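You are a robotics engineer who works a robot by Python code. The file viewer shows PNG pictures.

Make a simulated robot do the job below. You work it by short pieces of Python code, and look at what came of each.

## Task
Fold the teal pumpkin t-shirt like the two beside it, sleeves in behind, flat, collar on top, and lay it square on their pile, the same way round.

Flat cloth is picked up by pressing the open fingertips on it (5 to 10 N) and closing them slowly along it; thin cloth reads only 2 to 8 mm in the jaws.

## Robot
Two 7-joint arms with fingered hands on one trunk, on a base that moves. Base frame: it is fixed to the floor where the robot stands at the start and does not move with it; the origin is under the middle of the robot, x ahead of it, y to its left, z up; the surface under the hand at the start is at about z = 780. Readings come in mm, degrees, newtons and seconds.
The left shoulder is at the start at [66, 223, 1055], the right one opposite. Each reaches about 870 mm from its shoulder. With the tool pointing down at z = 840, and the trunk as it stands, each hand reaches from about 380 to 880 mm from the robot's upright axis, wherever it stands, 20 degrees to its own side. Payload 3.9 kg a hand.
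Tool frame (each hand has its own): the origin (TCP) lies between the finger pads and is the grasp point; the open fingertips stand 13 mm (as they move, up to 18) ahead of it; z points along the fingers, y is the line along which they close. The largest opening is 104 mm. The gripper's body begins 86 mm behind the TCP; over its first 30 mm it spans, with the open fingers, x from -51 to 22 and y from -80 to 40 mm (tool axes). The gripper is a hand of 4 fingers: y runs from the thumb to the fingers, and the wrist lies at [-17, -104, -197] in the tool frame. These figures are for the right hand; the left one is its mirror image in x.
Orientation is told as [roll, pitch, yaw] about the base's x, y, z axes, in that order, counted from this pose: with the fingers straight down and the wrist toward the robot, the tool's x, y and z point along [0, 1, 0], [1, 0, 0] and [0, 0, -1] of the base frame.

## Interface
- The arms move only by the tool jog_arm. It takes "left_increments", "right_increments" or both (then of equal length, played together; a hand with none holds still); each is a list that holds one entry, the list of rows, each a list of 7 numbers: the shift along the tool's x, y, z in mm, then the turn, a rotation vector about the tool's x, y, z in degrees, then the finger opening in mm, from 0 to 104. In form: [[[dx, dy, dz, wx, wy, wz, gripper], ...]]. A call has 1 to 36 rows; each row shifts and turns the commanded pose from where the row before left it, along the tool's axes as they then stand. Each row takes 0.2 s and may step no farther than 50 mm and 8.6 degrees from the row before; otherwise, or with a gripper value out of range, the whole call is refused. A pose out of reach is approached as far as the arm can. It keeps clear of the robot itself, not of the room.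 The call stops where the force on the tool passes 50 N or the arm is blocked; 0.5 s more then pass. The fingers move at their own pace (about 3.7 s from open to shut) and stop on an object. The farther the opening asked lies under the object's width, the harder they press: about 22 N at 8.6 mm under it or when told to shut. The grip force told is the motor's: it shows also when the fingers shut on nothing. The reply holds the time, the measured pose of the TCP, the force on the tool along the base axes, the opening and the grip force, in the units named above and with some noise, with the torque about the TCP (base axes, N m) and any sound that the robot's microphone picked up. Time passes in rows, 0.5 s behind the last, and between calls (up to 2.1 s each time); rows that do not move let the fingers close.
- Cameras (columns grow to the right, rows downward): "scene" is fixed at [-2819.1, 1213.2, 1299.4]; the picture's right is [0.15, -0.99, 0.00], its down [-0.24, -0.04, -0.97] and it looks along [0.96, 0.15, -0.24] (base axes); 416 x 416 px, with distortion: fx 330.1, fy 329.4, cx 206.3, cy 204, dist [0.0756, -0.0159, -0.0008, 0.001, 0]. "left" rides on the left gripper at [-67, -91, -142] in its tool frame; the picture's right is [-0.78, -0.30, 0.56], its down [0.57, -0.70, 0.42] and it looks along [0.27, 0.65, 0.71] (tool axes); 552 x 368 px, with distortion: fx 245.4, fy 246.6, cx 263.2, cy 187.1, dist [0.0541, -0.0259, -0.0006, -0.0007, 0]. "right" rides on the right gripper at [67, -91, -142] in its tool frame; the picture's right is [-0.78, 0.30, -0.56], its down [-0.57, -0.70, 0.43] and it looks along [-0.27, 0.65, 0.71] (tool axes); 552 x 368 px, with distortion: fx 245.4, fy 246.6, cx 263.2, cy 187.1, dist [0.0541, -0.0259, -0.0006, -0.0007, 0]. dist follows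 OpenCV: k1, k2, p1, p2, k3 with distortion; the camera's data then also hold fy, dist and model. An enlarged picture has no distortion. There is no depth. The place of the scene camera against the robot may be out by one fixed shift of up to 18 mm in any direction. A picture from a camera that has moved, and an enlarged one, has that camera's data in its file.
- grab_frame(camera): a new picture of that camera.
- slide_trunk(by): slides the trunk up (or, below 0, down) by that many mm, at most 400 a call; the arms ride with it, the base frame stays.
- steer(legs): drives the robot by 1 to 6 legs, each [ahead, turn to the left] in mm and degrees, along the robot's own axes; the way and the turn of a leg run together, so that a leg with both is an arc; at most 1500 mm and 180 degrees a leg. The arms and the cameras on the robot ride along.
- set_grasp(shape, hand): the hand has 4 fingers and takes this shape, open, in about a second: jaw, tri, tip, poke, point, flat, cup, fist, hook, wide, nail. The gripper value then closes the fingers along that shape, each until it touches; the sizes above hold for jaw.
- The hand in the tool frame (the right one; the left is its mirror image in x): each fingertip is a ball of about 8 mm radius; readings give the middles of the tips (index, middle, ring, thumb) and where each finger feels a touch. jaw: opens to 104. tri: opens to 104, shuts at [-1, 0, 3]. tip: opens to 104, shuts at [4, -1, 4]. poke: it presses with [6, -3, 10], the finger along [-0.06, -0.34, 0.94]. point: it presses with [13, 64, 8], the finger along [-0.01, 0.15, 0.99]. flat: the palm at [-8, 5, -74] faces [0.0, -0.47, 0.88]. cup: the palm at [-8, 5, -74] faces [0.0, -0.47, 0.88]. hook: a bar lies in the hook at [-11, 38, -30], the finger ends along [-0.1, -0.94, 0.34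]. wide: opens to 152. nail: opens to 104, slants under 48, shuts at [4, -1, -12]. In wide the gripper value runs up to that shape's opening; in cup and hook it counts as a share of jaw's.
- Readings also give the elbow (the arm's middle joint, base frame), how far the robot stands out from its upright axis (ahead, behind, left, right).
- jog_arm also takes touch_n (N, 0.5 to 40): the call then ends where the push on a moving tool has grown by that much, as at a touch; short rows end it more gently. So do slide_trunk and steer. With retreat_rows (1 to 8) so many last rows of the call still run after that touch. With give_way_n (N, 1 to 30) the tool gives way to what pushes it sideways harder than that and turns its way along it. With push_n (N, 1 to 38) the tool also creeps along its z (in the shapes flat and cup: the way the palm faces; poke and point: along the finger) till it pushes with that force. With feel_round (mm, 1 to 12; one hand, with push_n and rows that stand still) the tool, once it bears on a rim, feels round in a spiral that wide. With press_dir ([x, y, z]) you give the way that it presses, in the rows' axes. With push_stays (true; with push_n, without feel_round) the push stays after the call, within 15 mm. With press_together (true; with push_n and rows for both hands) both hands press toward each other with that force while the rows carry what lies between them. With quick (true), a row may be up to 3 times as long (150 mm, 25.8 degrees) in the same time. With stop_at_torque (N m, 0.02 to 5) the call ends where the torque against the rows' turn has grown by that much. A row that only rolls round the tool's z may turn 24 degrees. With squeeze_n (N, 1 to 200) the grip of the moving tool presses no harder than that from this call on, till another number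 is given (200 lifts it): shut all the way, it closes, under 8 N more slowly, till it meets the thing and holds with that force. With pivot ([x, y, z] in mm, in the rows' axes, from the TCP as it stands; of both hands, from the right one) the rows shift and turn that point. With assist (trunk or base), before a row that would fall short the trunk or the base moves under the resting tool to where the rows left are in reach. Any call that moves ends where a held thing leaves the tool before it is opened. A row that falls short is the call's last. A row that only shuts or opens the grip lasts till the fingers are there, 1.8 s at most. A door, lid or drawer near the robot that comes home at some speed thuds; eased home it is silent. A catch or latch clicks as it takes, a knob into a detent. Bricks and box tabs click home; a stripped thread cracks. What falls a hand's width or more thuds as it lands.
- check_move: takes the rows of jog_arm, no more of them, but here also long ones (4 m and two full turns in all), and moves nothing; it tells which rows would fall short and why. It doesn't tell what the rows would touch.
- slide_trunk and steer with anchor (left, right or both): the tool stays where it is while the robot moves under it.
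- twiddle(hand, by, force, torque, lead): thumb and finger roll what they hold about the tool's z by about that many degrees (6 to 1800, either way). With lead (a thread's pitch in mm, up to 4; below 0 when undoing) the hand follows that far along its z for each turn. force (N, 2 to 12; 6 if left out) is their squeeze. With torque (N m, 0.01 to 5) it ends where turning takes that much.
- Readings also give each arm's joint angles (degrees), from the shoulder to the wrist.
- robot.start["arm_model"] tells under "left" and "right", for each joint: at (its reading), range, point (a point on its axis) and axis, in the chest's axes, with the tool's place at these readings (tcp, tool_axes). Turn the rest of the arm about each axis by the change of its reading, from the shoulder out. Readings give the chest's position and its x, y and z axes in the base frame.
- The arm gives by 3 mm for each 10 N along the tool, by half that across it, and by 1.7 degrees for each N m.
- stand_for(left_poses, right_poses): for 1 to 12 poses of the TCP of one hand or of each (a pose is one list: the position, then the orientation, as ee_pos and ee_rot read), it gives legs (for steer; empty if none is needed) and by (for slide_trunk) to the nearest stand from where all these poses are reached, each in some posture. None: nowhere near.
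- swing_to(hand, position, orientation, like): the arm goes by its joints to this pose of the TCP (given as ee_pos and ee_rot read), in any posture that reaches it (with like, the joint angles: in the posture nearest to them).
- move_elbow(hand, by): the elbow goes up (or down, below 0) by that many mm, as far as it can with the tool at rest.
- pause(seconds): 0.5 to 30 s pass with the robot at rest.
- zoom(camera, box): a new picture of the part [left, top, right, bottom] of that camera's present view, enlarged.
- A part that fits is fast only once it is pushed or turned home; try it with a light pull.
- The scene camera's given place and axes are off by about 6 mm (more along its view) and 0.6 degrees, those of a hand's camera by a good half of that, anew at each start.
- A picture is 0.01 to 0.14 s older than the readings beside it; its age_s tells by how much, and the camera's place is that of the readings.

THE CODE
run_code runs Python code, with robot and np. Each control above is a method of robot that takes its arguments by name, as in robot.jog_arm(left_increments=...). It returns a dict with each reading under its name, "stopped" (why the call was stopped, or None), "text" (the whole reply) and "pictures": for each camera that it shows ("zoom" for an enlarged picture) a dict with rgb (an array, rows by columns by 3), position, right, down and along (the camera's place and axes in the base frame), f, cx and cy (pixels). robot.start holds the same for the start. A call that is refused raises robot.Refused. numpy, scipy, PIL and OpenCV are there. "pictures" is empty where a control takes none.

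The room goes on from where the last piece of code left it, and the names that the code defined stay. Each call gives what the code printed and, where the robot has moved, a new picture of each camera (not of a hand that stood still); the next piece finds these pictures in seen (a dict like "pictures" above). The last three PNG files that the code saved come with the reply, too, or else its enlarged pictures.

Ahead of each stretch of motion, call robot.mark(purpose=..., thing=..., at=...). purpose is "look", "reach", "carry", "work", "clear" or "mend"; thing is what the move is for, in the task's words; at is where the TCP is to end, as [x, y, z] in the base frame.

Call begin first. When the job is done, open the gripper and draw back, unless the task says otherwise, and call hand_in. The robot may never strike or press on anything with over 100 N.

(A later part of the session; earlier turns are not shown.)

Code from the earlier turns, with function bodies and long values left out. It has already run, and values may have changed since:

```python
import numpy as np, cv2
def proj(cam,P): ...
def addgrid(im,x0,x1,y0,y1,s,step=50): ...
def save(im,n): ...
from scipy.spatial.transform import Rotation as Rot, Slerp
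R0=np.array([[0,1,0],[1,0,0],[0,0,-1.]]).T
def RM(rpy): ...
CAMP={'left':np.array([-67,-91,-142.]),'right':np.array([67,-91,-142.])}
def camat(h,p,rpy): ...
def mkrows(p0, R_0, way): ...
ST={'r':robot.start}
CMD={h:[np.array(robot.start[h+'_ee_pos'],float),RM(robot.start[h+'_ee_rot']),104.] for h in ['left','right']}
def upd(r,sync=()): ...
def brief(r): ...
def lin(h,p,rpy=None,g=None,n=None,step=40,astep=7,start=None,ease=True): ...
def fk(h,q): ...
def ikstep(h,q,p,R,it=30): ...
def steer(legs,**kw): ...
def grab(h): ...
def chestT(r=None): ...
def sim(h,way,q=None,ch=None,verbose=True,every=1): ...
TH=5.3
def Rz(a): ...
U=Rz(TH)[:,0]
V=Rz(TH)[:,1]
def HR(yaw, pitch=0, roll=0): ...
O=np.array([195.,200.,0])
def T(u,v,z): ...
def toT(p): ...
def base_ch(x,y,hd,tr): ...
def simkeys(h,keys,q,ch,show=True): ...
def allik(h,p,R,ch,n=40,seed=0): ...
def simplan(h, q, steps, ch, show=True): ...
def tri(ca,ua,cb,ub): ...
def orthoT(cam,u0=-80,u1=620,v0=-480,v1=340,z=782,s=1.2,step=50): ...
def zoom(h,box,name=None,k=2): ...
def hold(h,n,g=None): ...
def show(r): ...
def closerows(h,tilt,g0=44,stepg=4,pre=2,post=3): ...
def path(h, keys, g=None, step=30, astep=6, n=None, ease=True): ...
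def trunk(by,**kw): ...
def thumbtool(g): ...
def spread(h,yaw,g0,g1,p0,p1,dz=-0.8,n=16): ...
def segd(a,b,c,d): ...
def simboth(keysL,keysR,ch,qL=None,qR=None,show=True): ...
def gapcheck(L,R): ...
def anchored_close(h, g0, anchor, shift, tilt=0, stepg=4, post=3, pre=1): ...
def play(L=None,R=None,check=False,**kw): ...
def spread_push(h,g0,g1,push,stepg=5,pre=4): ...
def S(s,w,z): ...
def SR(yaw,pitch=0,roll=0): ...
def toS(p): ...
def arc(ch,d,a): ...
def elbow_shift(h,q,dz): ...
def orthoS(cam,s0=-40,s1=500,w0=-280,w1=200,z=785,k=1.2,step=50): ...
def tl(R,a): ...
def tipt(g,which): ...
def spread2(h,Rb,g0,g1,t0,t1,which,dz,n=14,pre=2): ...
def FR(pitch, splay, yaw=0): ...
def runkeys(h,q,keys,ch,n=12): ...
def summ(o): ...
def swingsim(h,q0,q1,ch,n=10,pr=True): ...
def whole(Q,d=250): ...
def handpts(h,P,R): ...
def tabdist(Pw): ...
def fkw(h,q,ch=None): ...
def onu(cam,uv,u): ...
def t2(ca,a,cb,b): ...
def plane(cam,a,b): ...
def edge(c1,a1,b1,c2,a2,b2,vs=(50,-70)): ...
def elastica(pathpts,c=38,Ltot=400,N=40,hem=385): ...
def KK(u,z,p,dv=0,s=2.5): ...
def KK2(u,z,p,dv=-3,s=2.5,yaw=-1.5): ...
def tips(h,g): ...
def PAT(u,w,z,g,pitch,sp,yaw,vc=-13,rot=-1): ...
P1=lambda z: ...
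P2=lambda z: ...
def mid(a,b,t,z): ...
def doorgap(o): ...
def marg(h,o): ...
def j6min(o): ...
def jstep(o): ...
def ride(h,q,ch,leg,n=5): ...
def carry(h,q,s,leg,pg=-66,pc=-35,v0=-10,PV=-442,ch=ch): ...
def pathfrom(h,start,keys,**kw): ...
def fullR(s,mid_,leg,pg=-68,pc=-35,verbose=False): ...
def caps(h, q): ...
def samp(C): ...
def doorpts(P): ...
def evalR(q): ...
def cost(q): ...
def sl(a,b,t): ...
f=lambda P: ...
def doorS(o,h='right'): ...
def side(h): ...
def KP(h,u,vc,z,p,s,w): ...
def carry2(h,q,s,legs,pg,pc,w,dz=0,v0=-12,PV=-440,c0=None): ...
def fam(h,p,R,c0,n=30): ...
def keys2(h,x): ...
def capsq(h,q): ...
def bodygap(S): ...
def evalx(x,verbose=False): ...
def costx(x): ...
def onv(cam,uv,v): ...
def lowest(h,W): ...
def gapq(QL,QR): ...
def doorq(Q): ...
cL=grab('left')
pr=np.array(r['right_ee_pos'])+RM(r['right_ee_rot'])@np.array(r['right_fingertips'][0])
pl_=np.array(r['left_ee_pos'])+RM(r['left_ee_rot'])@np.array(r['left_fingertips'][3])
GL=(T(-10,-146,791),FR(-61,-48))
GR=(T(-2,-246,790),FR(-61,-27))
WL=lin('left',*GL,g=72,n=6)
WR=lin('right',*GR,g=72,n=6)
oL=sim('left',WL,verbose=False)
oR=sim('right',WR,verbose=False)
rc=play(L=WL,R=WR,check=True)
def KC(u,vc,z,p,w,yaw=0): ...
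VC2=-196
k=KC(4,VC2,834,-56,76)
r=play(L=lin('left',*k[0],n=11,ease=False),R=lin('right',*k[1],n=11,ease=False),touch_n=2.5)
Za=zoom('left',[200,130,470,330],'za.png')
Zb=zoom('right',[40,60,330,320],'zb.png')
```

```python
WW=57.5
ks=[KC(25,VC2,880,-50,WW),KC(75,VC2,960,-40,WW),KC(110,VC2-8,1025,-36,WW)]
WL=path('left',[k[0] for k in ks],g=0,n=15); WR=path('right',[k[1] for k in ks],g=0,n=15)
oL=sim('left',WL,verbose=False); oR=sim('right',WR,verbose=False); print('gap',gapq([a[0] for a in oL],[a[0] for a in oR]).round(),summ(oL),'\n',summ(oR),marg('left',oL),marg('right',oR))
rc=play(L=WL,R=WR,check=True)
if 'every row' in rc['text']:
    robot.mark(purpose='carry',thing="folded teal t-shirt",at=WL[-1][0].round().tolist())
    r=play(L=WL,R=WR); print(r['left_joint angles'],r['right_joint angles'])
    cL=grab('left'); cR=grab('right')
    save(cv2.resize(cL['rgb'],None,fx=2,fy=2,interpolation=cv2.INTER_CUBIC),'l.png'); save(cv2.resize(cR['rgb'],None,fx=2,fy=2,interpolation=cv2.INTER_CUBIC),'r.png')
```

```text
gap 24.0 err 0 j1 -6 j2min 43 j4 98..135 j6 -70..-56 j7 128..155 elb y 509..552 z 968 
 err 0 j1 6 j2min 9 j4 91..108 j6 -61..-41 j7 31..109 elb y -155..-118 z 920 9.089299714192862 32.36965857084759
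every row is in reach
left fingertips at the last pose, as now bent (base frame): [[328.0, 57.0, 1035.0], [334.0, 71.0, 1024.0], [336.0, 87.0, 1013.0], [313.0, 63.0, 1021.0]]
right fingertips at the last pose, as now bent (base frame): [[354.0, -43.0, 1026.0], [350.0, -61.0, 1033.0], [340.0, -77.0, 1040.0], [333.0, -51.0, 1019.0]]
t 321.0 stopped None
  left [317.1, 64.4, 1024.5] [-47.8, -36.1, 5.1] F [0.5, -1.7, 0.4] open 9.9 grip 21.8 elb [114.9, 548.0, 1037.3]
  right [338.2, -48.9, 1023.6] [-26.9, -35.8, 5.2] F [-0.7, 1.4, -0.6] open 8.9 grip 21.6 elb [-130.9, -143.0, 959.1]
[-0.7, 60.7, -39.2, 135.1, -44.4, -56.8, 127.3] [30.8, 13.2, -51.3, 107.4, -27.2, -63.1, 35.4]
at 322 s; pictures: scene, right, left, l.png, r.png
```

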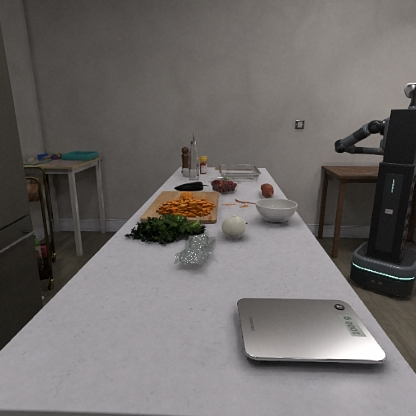

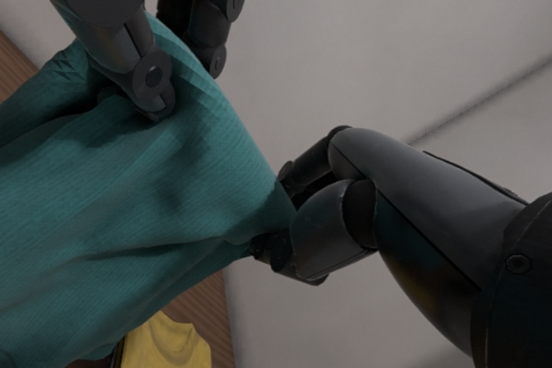

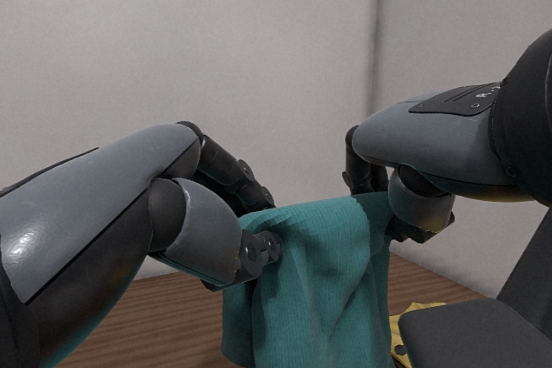

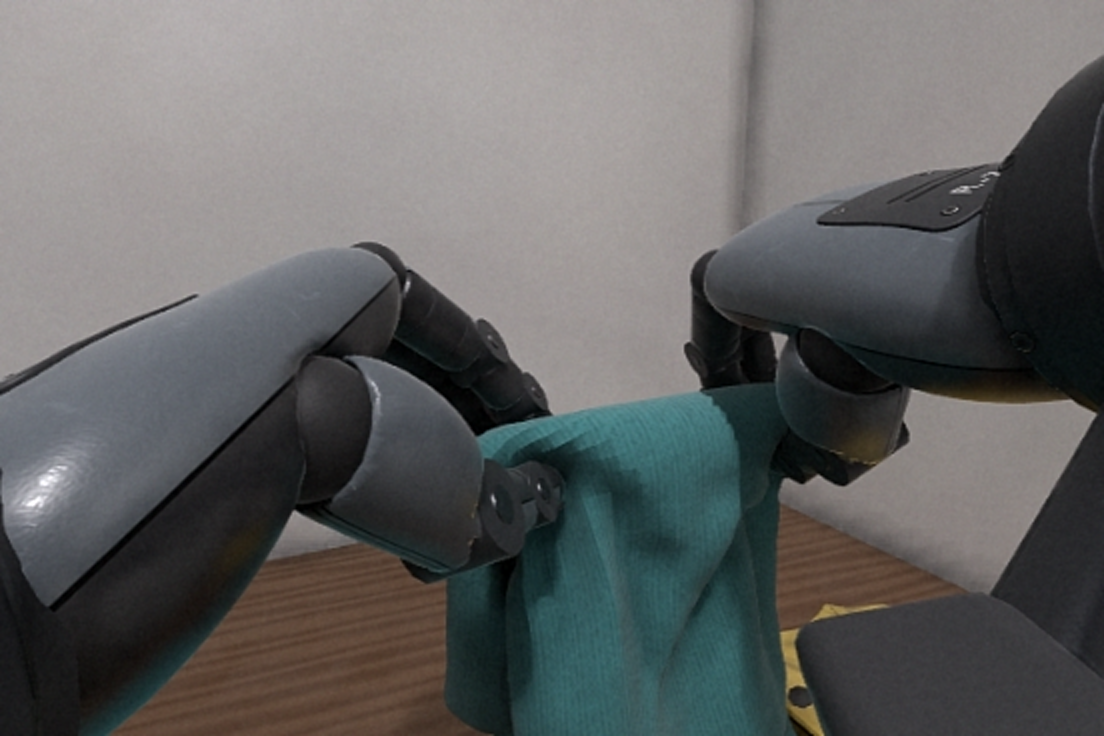

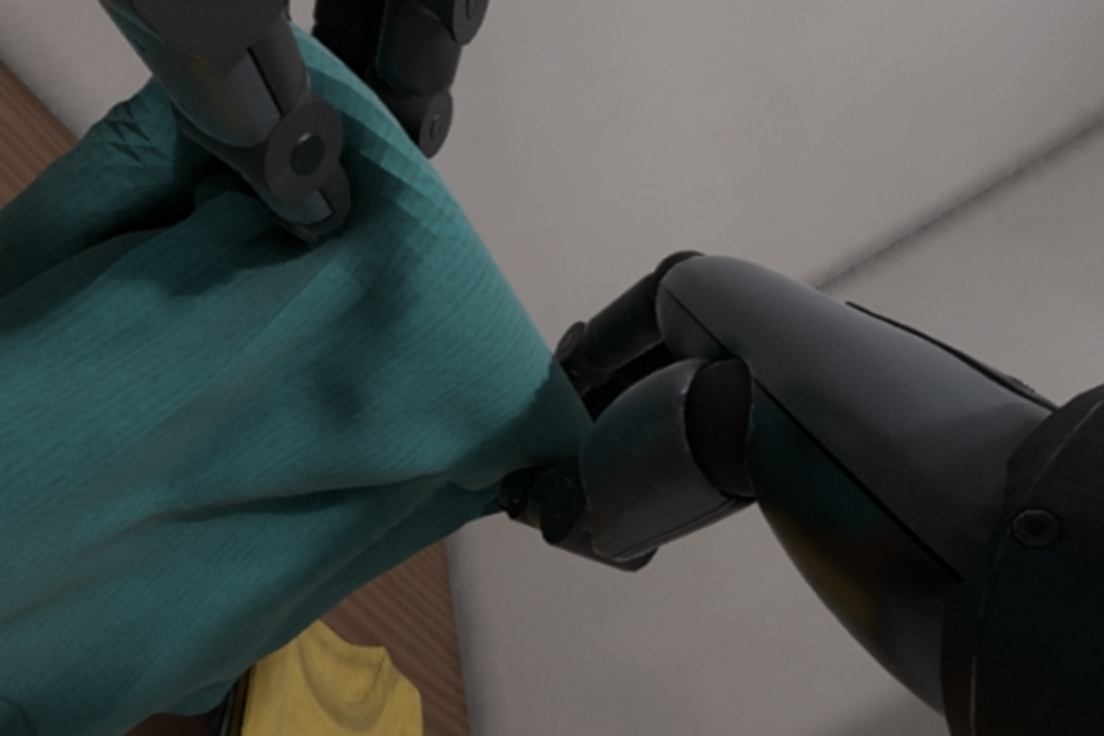

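```python
def orthoV(cam,u,v0,v1,z0,z1,s=2.4,step=20):
    zs=np.arange(z1,z0,-1/s); vs=np.arange(v1,v0,-1/s); Zz,Vv=np.meshgrid(zs,vs,indexing='ij')
    P=O+u*U+Vv[...,None]*V+Zz[...,None]*np.array([0,0,1.]); P[...,2]=Zz
    uv=np.nan_to_num(proj(cam,P),nan=-10).astype(np.float32)
    return addgrid(cv2.remap(np.ascontiguousarray(cam['rgb']),uv[...,0],uv[...,1],cv2.INTER_CUBIC),z0,z1,v0,v1,s,step)
def gam(im,g=0.65): return (255*(im/255.)**g).astype(np.uint8)
a=orthoV(cL,108,-320,-90,800,1080); b=orthoV(cR,116,-320,-90,800,1080); save(gam(np.hstack([a,b])),'ab.png')
print(toT(cL['position']).round(),toT(cR['position']).round())
Zb=zoom('right',[0,0,200,200]); save(gam(cv2.resize(Zb['rgb'],None,fx=2,fy=2,interpolation=cv2.INTER_CUBIC)),'zb.png')
Zc=zoom('right',[0,200,260,368]); save(gam(cv2.resize(Zc['rgb'],None,fx=2,fy=2,interpolation=cv2.INTER_CUBIC)),'zc.png')
```

```text
[ -49.  -86. 1088.] [ -10. -137. 1048.]
at 323 s; pictures: ab.png, zb.png, zc.png
```

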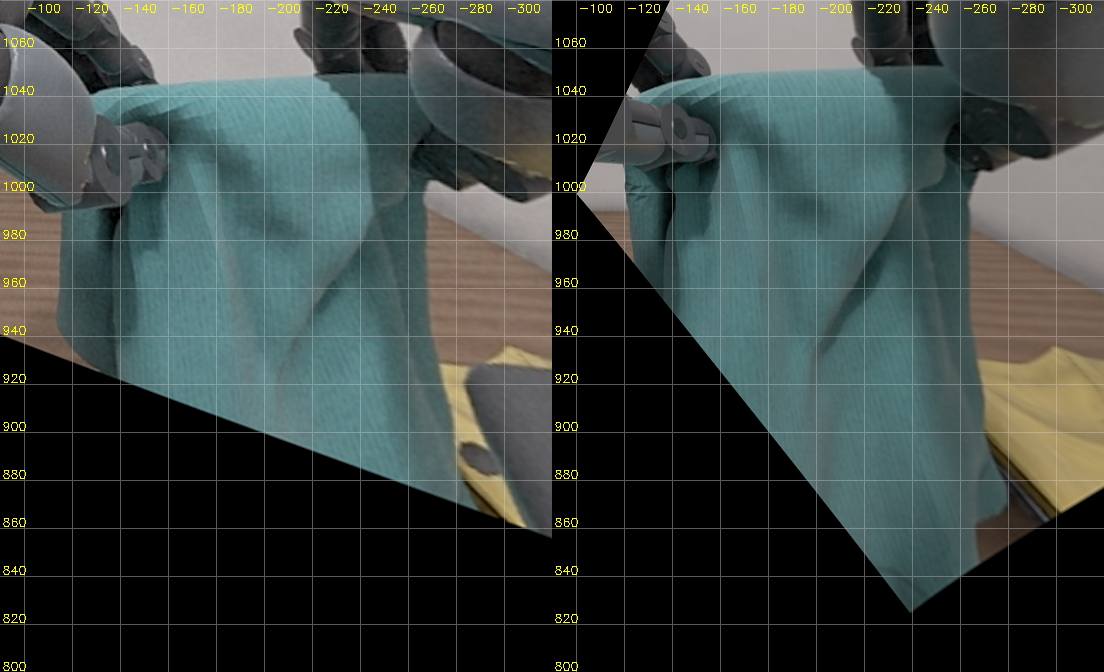

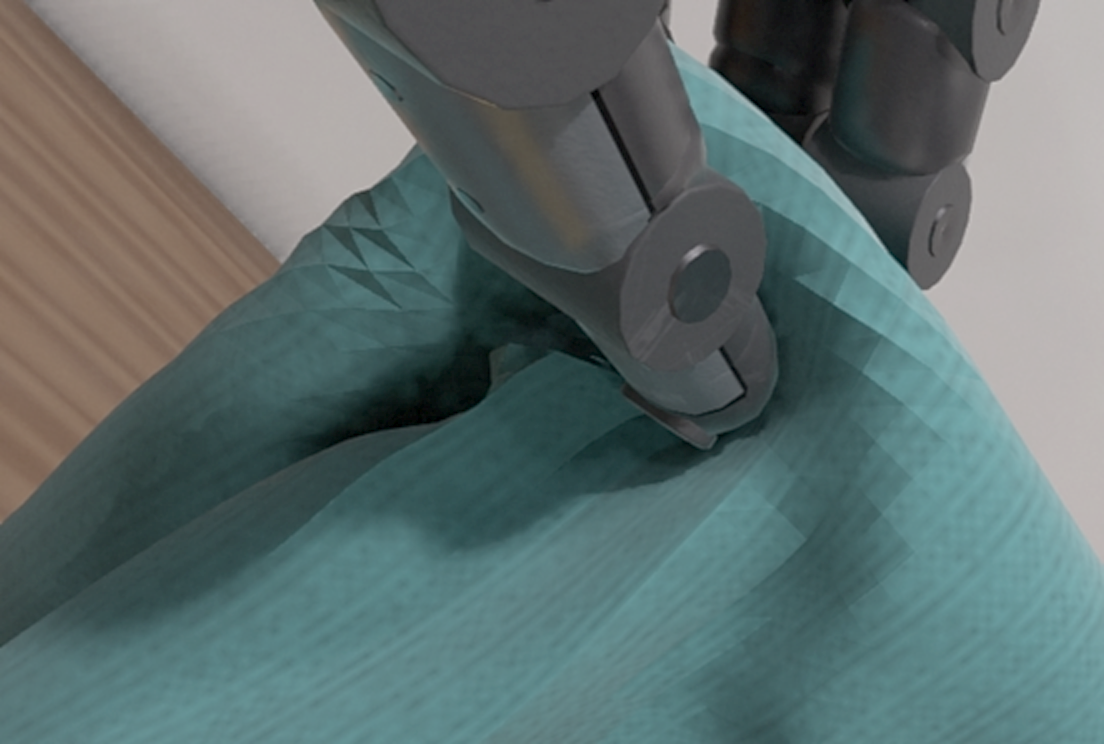

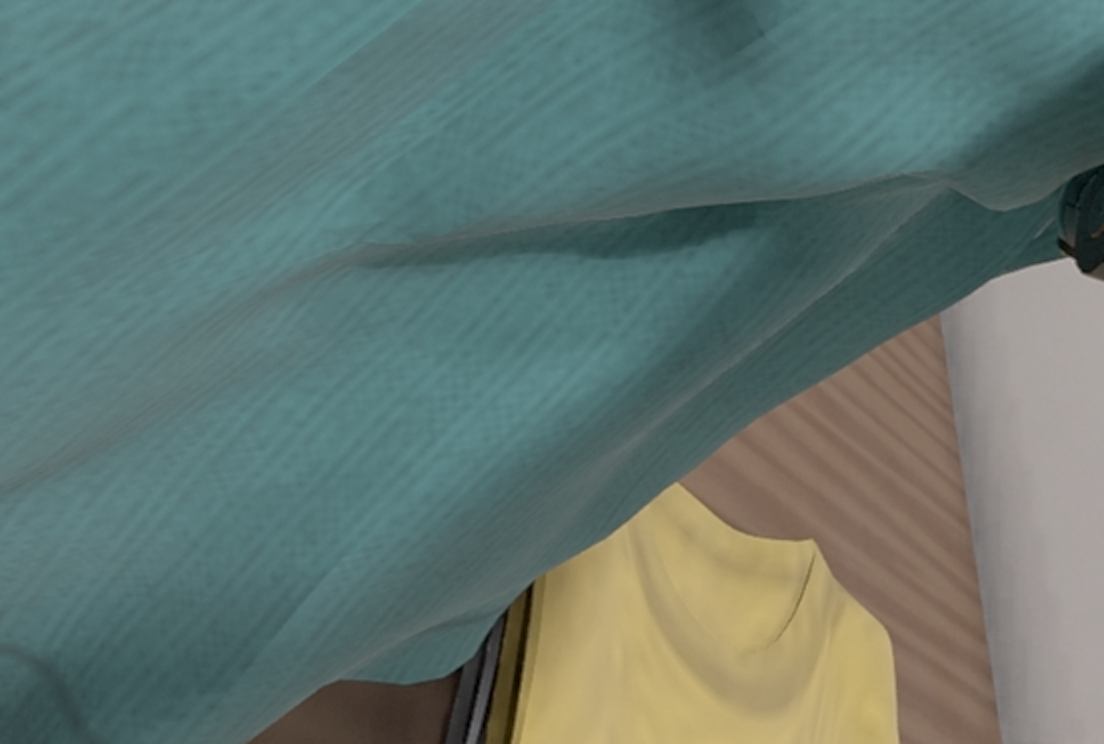

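```python
ks=[KC(185,VC2-4,1010,-36,WW),KC(212,VC2,965,-37,WW),KC(170,VC2,912,-43,WW),KC(105,VC2,864,-51,WW),KC(40,VC2,832,-57,WW),KC(-6,VC2,810,-62,WW),KC(-23,VC2,792,-65,WW)]
WL=path('left',[k[0] for k in ks],g=0,n=28); WR=path('right',[k[1] for k in ks],g=0,n=28)
oL=sim('left',WL,verbose=False); oR=sim('right',WR,verbose=False); print('gap',gapq([a[0] for a in oL],[a[0] for a in oR]).round(),summ(oL),'\n',summ(oR),marg('left',oL),marg('right',oR),doorS(oR))
print(lowest('left',WL)[-12:],lowest('right',WR)[-12:])
rc=play(L=WL,R=WR,check=True)
if 'every row' in rc['text']:
    robot.mark(purpose='mend',thing="folded teal t-shirt, set down to let the lower half settle",at=WL[-1][0].round().tolist())
    r=play(L=WL,R=WR); print(r['left_joint angles'],r['right_joint angles'])
    Za=zoom('left',[200,130,470,330],'za.png'); Zb=zoom('right',[40,60,330,320],'zb.png')
```

```text
gap 24.0 err 0 j1 -9 j2min 34 j4 85..134 j6 -73..-38 j7 128..160 elb y 485..550 z 942 
 err 0 j1 12 j2min 3 j4 75..105 j6 -64..-42 j7 36..126 elb y -169..-108 z 936 10.161418908936184 26.2192086281366 134.99287032099
[48. 42. 32. 23. 18. 17. 18. 14. 14. 13. 13. 16.] [64. 52. 42. 32. 28. 23. 21. 15. 12. 10.  5.  8.]
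every row is in reach
left fingertips at the last pose, as now bent (base frame): [[188.0, 52.0, 804.0], [200.0, 67.0, 799.0], [206.0, 83.0, 790.0], [183.0, 59.0, 785.0]]
right fingertips at the last pose, as now bent (base frame): [[215.0, -48.0, 801.0], [209.0, -65.0, 804.0], [198.0, -82.0, 805.0], [202.0, -55.0, 783.0]]
t 328.6 stopped None
  left [184.6, 60.1, 791.8] [-47.9, -65.3, 5.3] F [0.7, -1.6, 2.1] open 9.9 grip 22.0 elb [24.1, 484.1, 941.9]
  right [203.1, -53.3, 791.8] [-26.9, -64.8, 5.4] F [0.3, 1.3, 0.3] open 8.6 grip 22.4 elb [-243.0, -184.1, 950.1]
[-7.4, 34.1, -58.1, 84.5, -116.5, -74.2, 159.7] [17.6, 31.5, -77.1, 79.9, -97.1, -68.5, 125.2]
at 330 s; pictures: scene, right, left, za.png, zb.png
```

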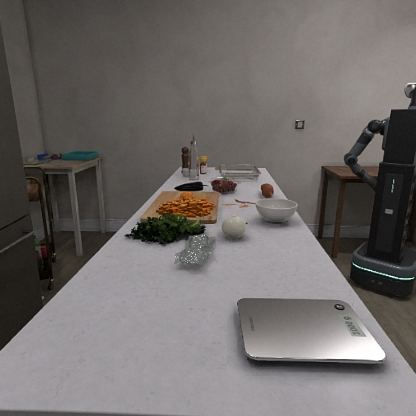

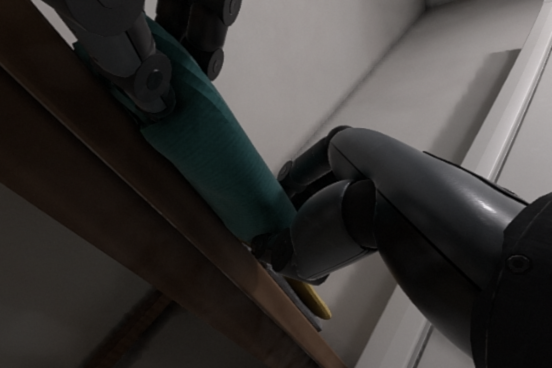

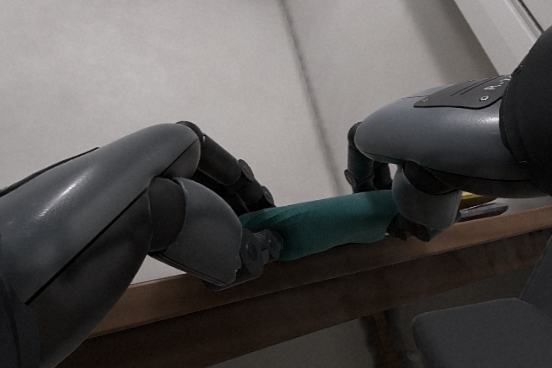

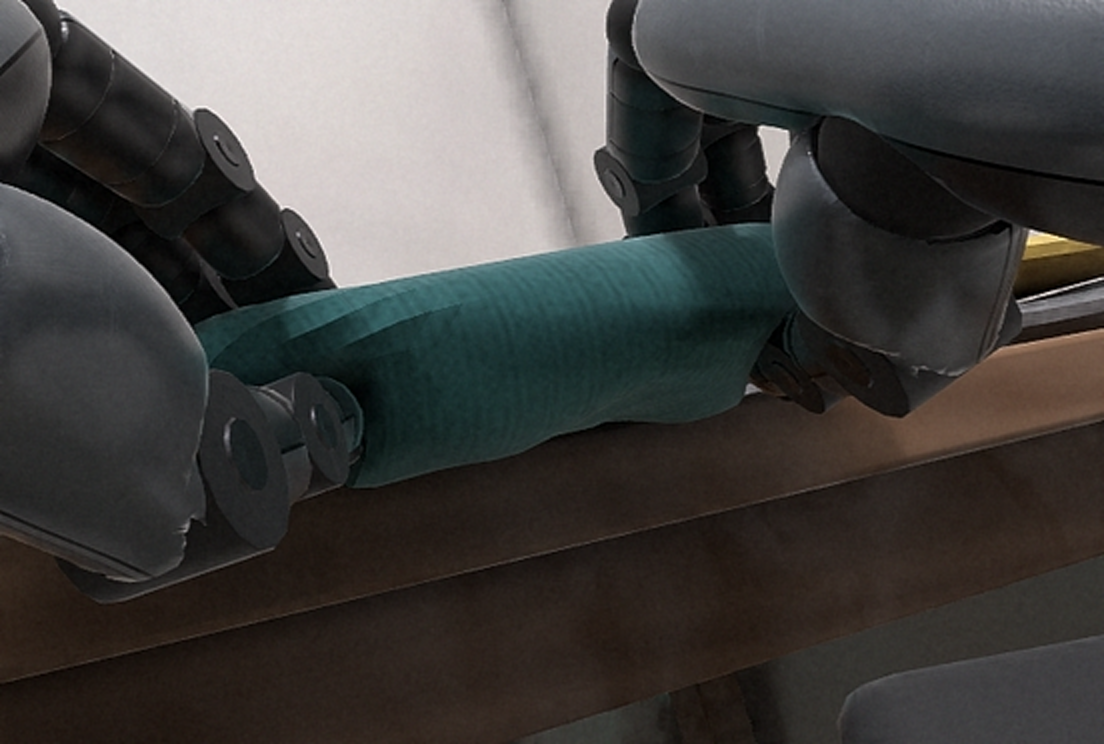

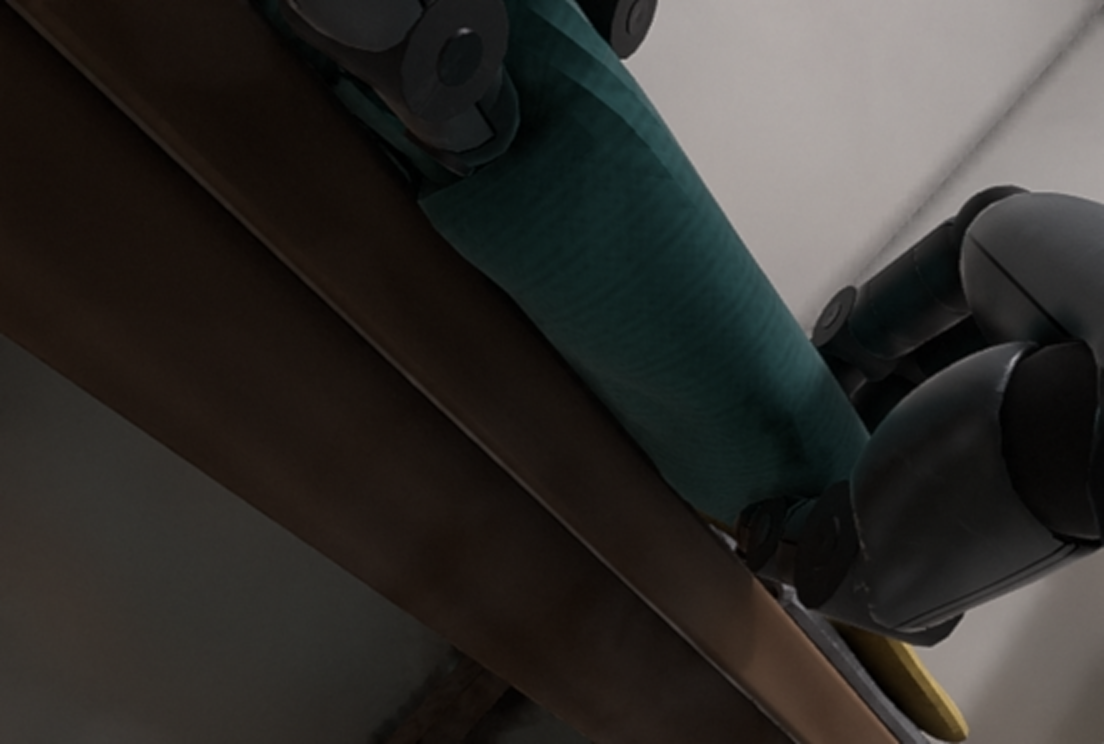

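```python
ql=np.array(ST['r']['left_joint angles']); qr=np.array(ST['r']['right_joint angles'])
def rel(h,gs,dz=-1.5):
    p,R,_=CMD[h]; return [(p+[0,0,dz*i],R,g) for i,g in enumerate(gs)]
WL=rel('left',(14,26,38,50,60)); WR=rel('right',(14,26,38,50,60))
def back(k,d): R=k[1]; return (k[0]-d*np.r_[R[:2,2]/np.linalg.norm(R[:2,2]),0],R)
WL+=pathfrom('left',WL[-1],[back(WL[-1],50),(T(-72,-90,850),FR(-45,-38)),(T(-10,-105,915),FR(-15,-26)),(T(65,-120,920),FR(12,-20))],g=60,n=20)
WR+=pathfrom('right',WR[-1],[back(WR[-1],50)],g=68,n=4)
oL=sim('left',WL,verbose=False); oR=sim('right',WR,verbose=False); QR=[a[0] for a in oR]; QR+=[QR[-1]]*(len(oL)-len(oR))
print('gap',gapq([a[0] for a in oL],QR).round(),summ(oL),marg('left',oL),oL[-1][0].round())
print([(toT(p+R@[0,-38,3]).round().astype(int).tolist()) for p,R,g in WL[4::2]])
rc=play(L=WL,R=WR,check=True)
if 'every row' in rc['text']:
    robot.mark(purpose='mend',thing="folded teal t-shirt, let go to settle",at=WL[-1][0].round().tolist())
    r=play(L=WL,R=WR); print(r['left_joint angles'],r['right_joint angles'])
    cL=grab('left'); save(orthoT(cL,-80,240,-340,-70,800,2.6,step=20),'p.png'); Zb=zoom('right',[60,70,330,310],'zb.png')
```

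```text
gap 24.0 err 0 j1 -30 j2min 7 j4 83..141 j6 -103..-62 j7 65..161 elb y 360..550 z 907 2.8291234518769386 [  -0.    7.  -22.  133.   -8. -103.   65.]
[[-37, -141, 751], [-59, -113, 749], [-82, -92, 760], [-96, -87, 792], [-96, -93, 832], [-84, -98, 865], [-63, -103, 890], [-39, -108, 907], [-14, -112, 916], [9, -117, 922], [27, -121, 925]]
every row is in reach
left fingertips at the last pose, as now bent (base frame): [[285.0, 79.0, 915.0], [282.0, 97.0, 910.0], [275.0, 116.0, 908.0], [264.0, 85.0, 920.0]]
right fingertips at the last pose, as now bent (base frame): [[170.0, -27.0, 796.0], [165.0, -45.0, 799.0], [153.0, -62.0, 799.0], [156.0, -35.0, 779.0]]
t 339.0 stopped None
  left [270.0, 87.5, 919.5] [-19.9, 11.9, 5.2] F [-0.2, 0.0, 0.9] open 58.4 grip 0.1 elb [21.8, 382.1, 910.9]
  right [158.0, -34.1, 785.5] [-26.9, -64.6, 5.4] F [0.6, -0.4, -0.5] open 68.3 grip 0.1 elb [-270.0, -180.8, 947.9]
[0.2, 12.9, -23.0, 134.5, -3.6, -102.6, 70.2] [13.2, 33.8, -79.3, 83.9, -99.7, -72.2, 123.6]
at 339 s; pictures: scene, right, left, p.png, zb.png
```

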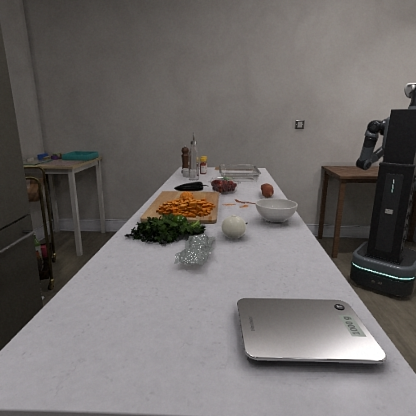

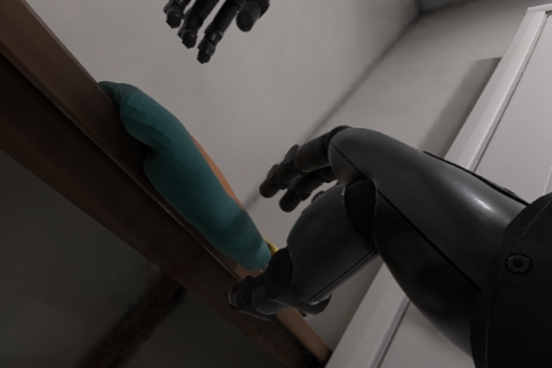

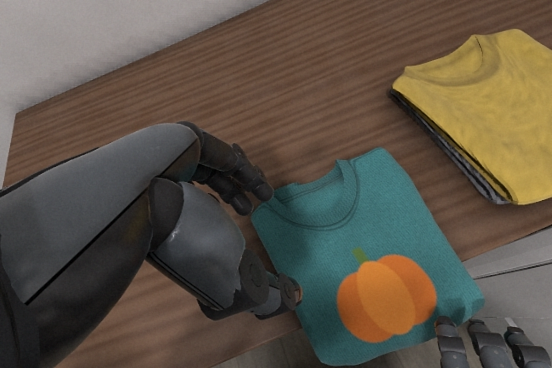

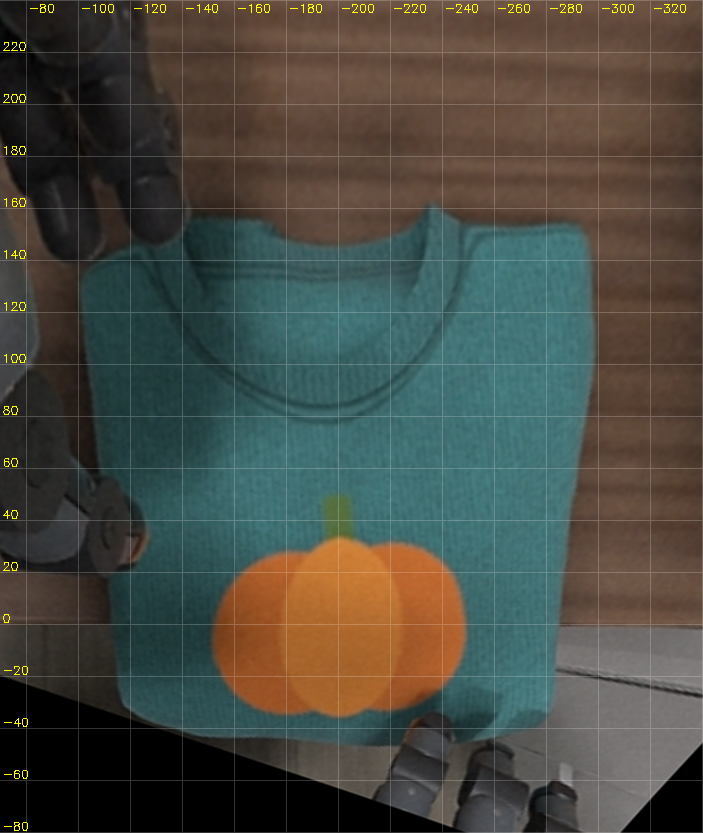

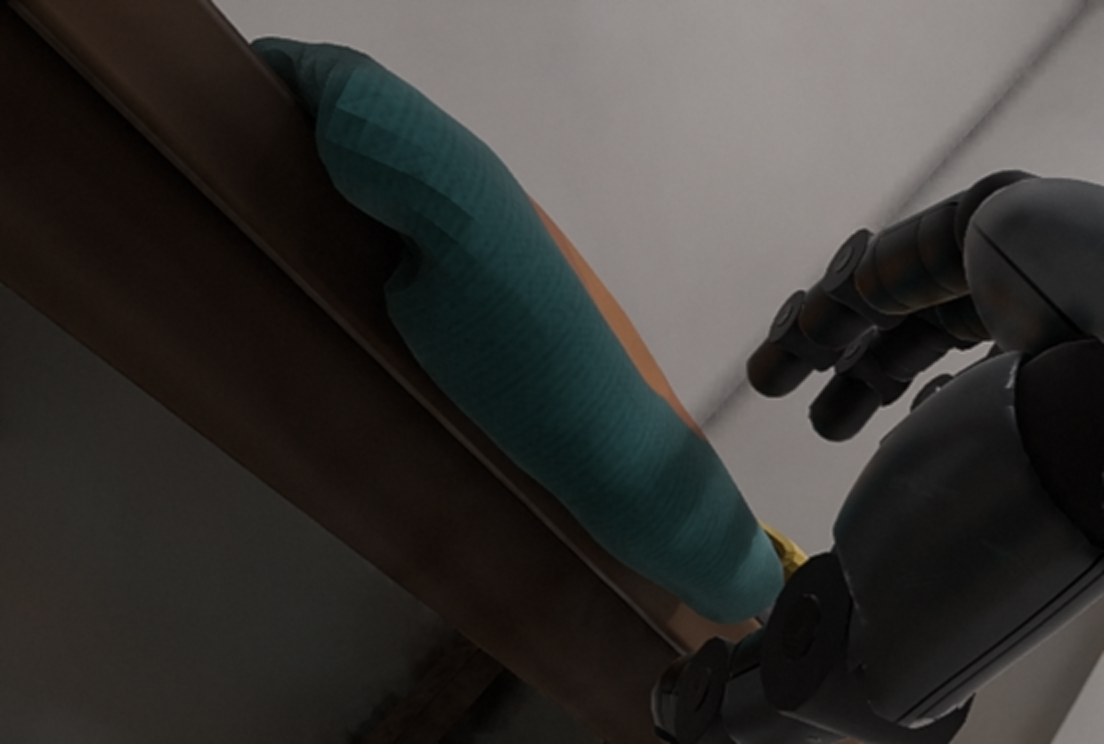

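```python
Za=zoom('left',[240,130,420,250]); save(gam(cv2.resize(Za['rgb'],None,fx=2,fy=2,interpolation=cv2.INTER_CUBIC),0.8),'za.png')
Zc=zoom('left',[240,135,500,368]); save(gam(cv2.resize(Zc['rgb'],None,fx=2,fy=2,interpolation=cv2.INTER_CUBIC),0.8),'zc.png')
a=orthoV(Zb,-35,-320,-90,740,850,s=4,step=10); save(gam(a),'ab.png')
print(toT(Zc['position']).round(),toT(Zb['position']).round())
```

```text
[   8. -133. 1092.] [-184. -105.  744.]
at 339 s; pictures: za.png, zc.png, ab.png
```

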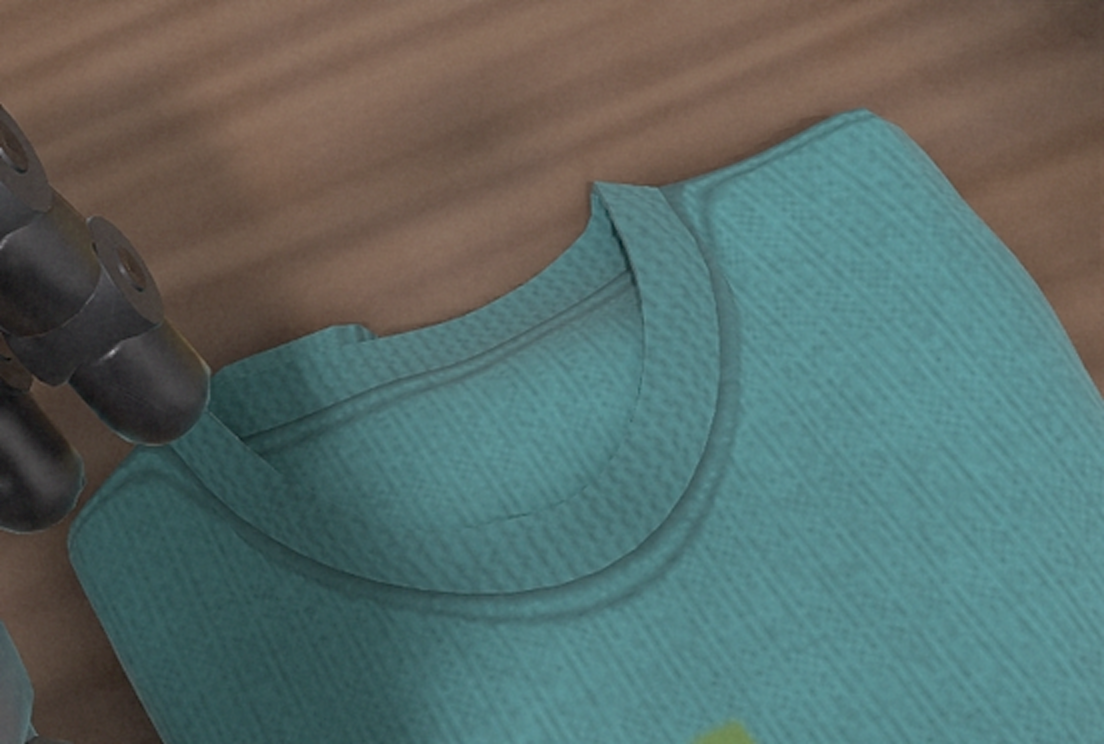

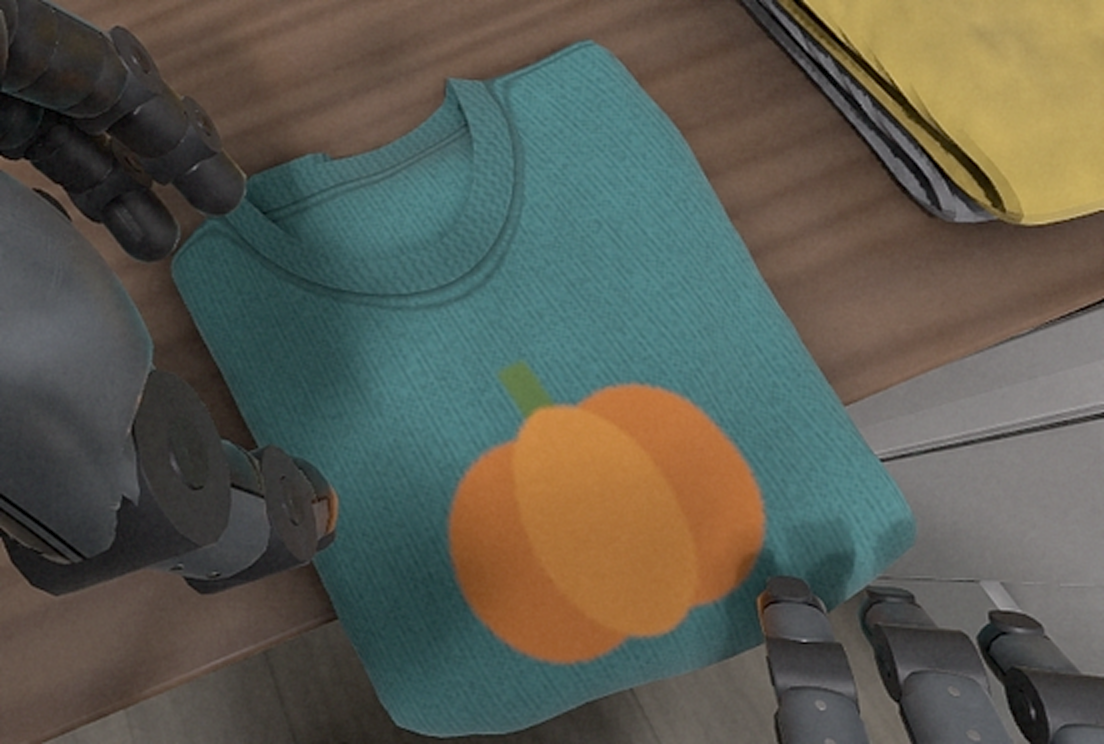

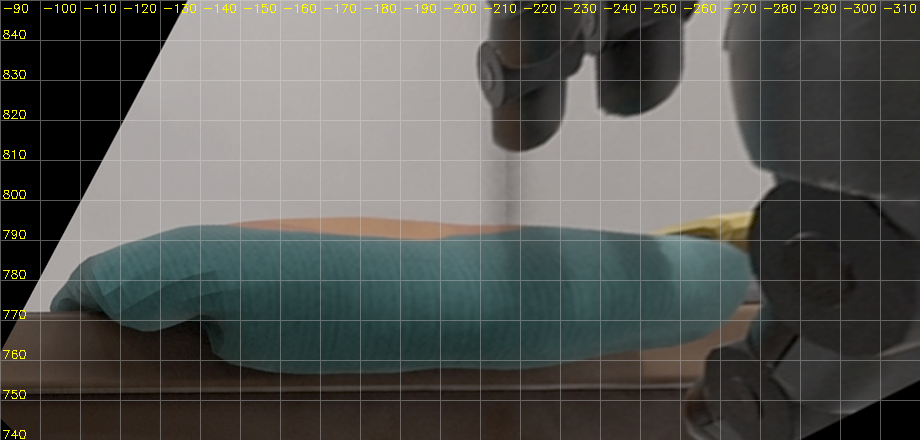

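```python
robot.mark(purpose='work',thing="press the folded teal t-shirt flat",at=T(80,-190,800).round().tolist())
r=robot.set_grasp(shape='flat',hand='left'); upd(r); brief(r); print(r['left_fingertips'],r['left_opening'])
n=np.array([0,-0.47,0.88]); n/=np.linalg.norm(n); fd=np.array([0,n[2],-n[1]]); palm=np.array([-8*-1,5,-74.])
for nm,t in list(zip(['index','middle','ring','thumb'],r['left_fingertips']))+[('cam',CAMP['left']),('wrist',[17,-104,-197])]:
    d=np.array(t)-palm; print(nm,'x %.0f along %.0f below palm plane %.0f'%(d[0],d@fd,d@n))
cL=grab('left'); save(gam(cv2.resize(cL['rgb'],None,fx=2,fy=2,interpolation=cv2.INTER_CUBIC),0.8),'l.png')
```

```text
t 339.9 stopped None
  left [270.2, 87.5, 919.3] [-19.9, 11.8, 5.2] F [-0.1, 0.1, 0.8] open 96.0 grip 0.1 elb [22.2, 383.1, 911.0]
  right [158.1, -34.1, 785.4] [-26.9, -64.6, 5.4] F [0.4, -0.3, -0.6] open 68.3 grip 0.1 elb [-270.0, -180.8, 947.9]
[[-16.0, 91.6, -19.5], [10.8, 99.7, -14.4], [38.3, 89.3, -15.8], [-47.0, 52.4, -44.7]] 96.0
index x -24 along 102 below palm plane 7
middle x 3 along 112 below palm plane 8
ring x 30 along 102 below palm plane 12
thumb x -55 along 56 below palm plane 4
cam x -75 along -116 below palm plane -15
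wrist x 9 along -154 below palm plane -57
at 340 s; pictures: scene, left, l.png
```

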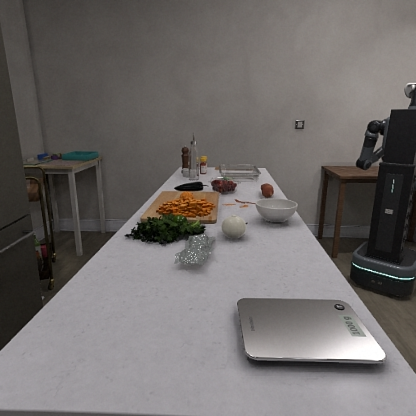

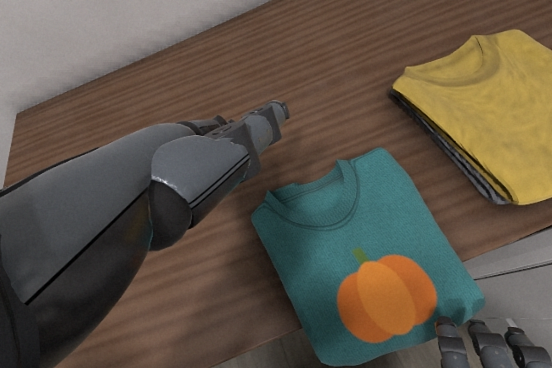

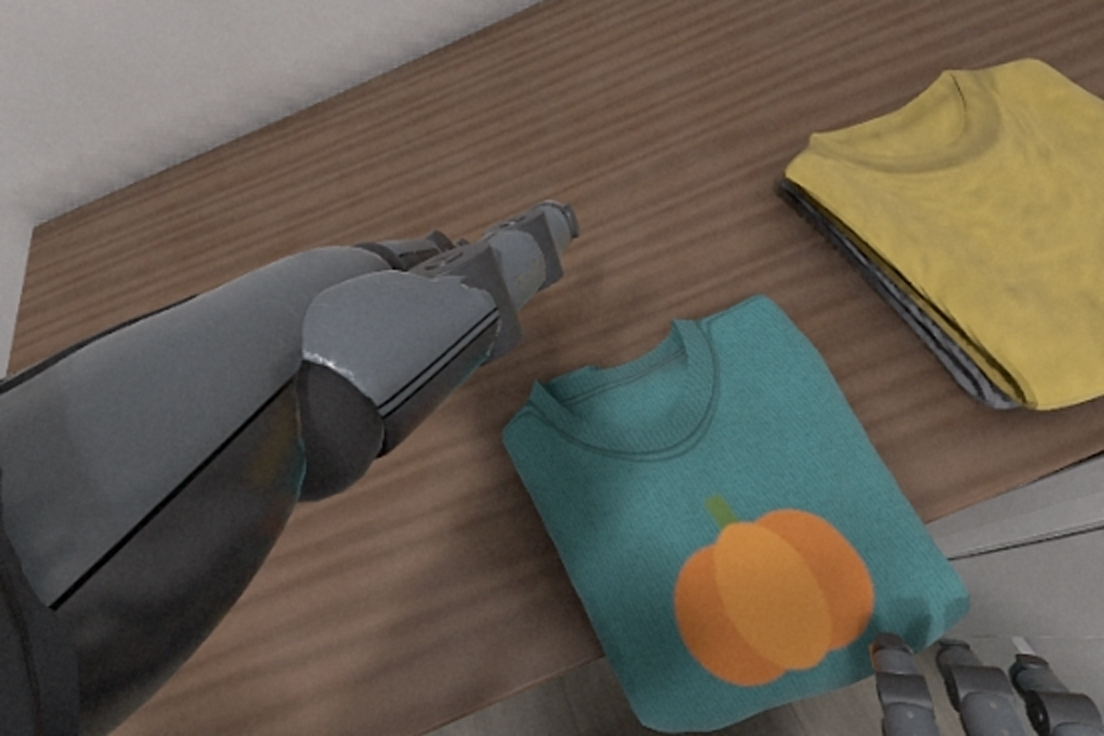

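```python
ql=np.array(ST['r']['left_joint angles']); qr=np.array(ST['r']['right_joint angles'])
def PALM(u,v,z,yaw,up=3,roll=0):
    R=Rz(TH+yaw)@Rot.from_euler('x',roll,degrees=True).as_matrix()@Rot.from_euler('y',-28.1-up,degrees=True).as_matrix()@R0
    return (T(u,v,z)-R@palm,R)
for yaw in (-55,-65,-75):
    W=path('left',[PALM(72,-140,905,yaw*0.75,-10),PALM(72,-162,842,yaw)],g=96,step=25); W2=lin('left',*PALM(72,-162,800,yaw),start=W[-1],n=4)
    o=sim('left',W+W2,verbose=False); Q=[a[0] for a in o]; p,R=W2[-1][:2]
    print(yaw,len(W),summ(o),'marg %.0f'%marg('left',o),Q[-1].round(),'gap %.0f'%gapq(Q,[qr]*len(Q)),'elb',toT(o[-1][2][3]).round(),'wr',toT(o[-1][2][5]).round(),'cam',toT(p+R@CAMP['left']).round(),[toT(p+R@np.array(t)).round().tolist() for t in ST['r']['left_fingertips']])
```

```text
-55 14 err 0 j1 -11 j2min 14 j4 94..134 j6 -100..-12 j7 53..69 elb y 390..480 z 912 marg 10 [-11.  20. -31.  94. -43. -12.  58.] gap 44 elb [-188.  258.  919.] wr [-11. -28. 848.] cam [ -57. -109.  809.] [[111.0, -260.0, 798.0], [138.0, -252.0, 798.0], [155.0, -228.0, 794.0], [59.0, -239.0, 799.0]]
-65 16 err 0 j1 -8 j2min 14 j4 97..134 j6 -100..-8 j7 38..69 elb y 389..490 z 912 marg 10 [ -8.  27. -35.  97. -18.  -8.  38.] gap 63 elb [-153.  276.  930.] wr [ 14. -16. 848.] cam [-45. -88. 809.] [[93.0, -265.0, 798.0], [122.0, -262.0, 798.0], [143.0, -242.0, 794.0], [46.0, -236.0, 799.0]]
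-75 17 err 0 j1 -8 j2min 14 j4 99..135 j6 -100..-5 j7 22..68 elb y 389..501 z 912 marg 9 [ -2.  38. -42.  99.   6.  -5.  22.] gap 66 elb [-102.  292.  954.] wr [ 40.  -8. 848.] cam [-31. -68. 809.] [[75.0, -267.0, 798.0], [104.0, -269.0, 798.0], [128.0, -253.0, 794.0], [33.0, -230.0, 799.0]]
at 340 s; pictures: none, as the robot has not moved
```

```python
YW=-60
W=path('left',[PALM(70,-140,905,YW*0.75,-10),PALM(70,-162,846,YW)],g=96,step=25)
rc=play(L=W,check=True)
if 'every row' in rc['text']:
    robot.mark(purpose='work',thing="press the folded teal t-shirt flat",at=PALM(70,-162,802,YW)[0].round().tolist())
    r=play(L=W)
    Za=zoom('left',[180,150,552,368]); save(gam(cv2.resize(Za['rgb'],None,fx=2,fy=2,interpolation=cv2.INTER_CUBIC),0.8),'za.png'); print(toT(Za['position']).round())
    r=play(L=lin('left',*PALM(70,-162,794,YW),n=11,ease=False),touch_n=10)
    print(toT(np.array(r['left_ee_pos'])+RM(r['left_ee_rot'])@palm).round(),r.get('left_touch'),r['left_joint angles'])
    Zc=zoom('left',[180,150,552,368]); save(gam(cv2.resize(Zc['rgb'],None,fx=2,fy=2,interpolation=cv2.INTER_CUBIC),0.8),'zc.png')
    Zb=zoom('right',[0,0,330,310]); save(gam(cv2.resize(Zb['rgb'],None,fx=2,fy=2,interpolation=cv2.INTER_CUBIC),0.8),'zb.png')
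```

```text
every row is in reach
left fingertips at the last pose, as now bent (base frame): [[319.0, -51.0, 842.0], [347.0, -44.0, 843.0], [363.0, -20.0, 839.0], [266.0, -31.0, 844.0]]
t 343.3 stopped None
  left [292.8, 13.4, 779.4] [0.4, -30.8, -54.8] F [0.1, 0.2, 0.8] open 0.0 grip 0.0 elb [21.8, 473.2, 937.0]
  right [158.1, -34.2, 785.4] [-26.9, -64.6, 5.3] F [0.3, -0.4, -0.5] open 68.3 grip 0.0 elb [-270.0, -180.8, 947.9]
[-54. -98. 855.]
t 346.3 stopped stopped in row 11 (left hand): the force on the tool changed by as much as was asked; the commanded pose now lies on the row's line, as far along as the tool got
  left [292.5, 13.1, 736.7] [-0.2, -31.3, -54.7] F [-0.3, 0.5, 4.5] open 0.0 grip 0.1 elb [-4.2, 449.8, 923.0]
  right [157.5, -34.0, 785.8] [-26.9, -64.7, 5.4] F [0.0, -0.5, -0.5] open 68.3 grip 0.0 elb [-270.0, -180.8, 947.9]
[  70. -161.  803.] None [-10.0, 22.9, -32.8, 95.9, -30.1, -9.9, 46.7]
at 347 s; pictures: scene, left, za.png, zc.png, zb.png
```

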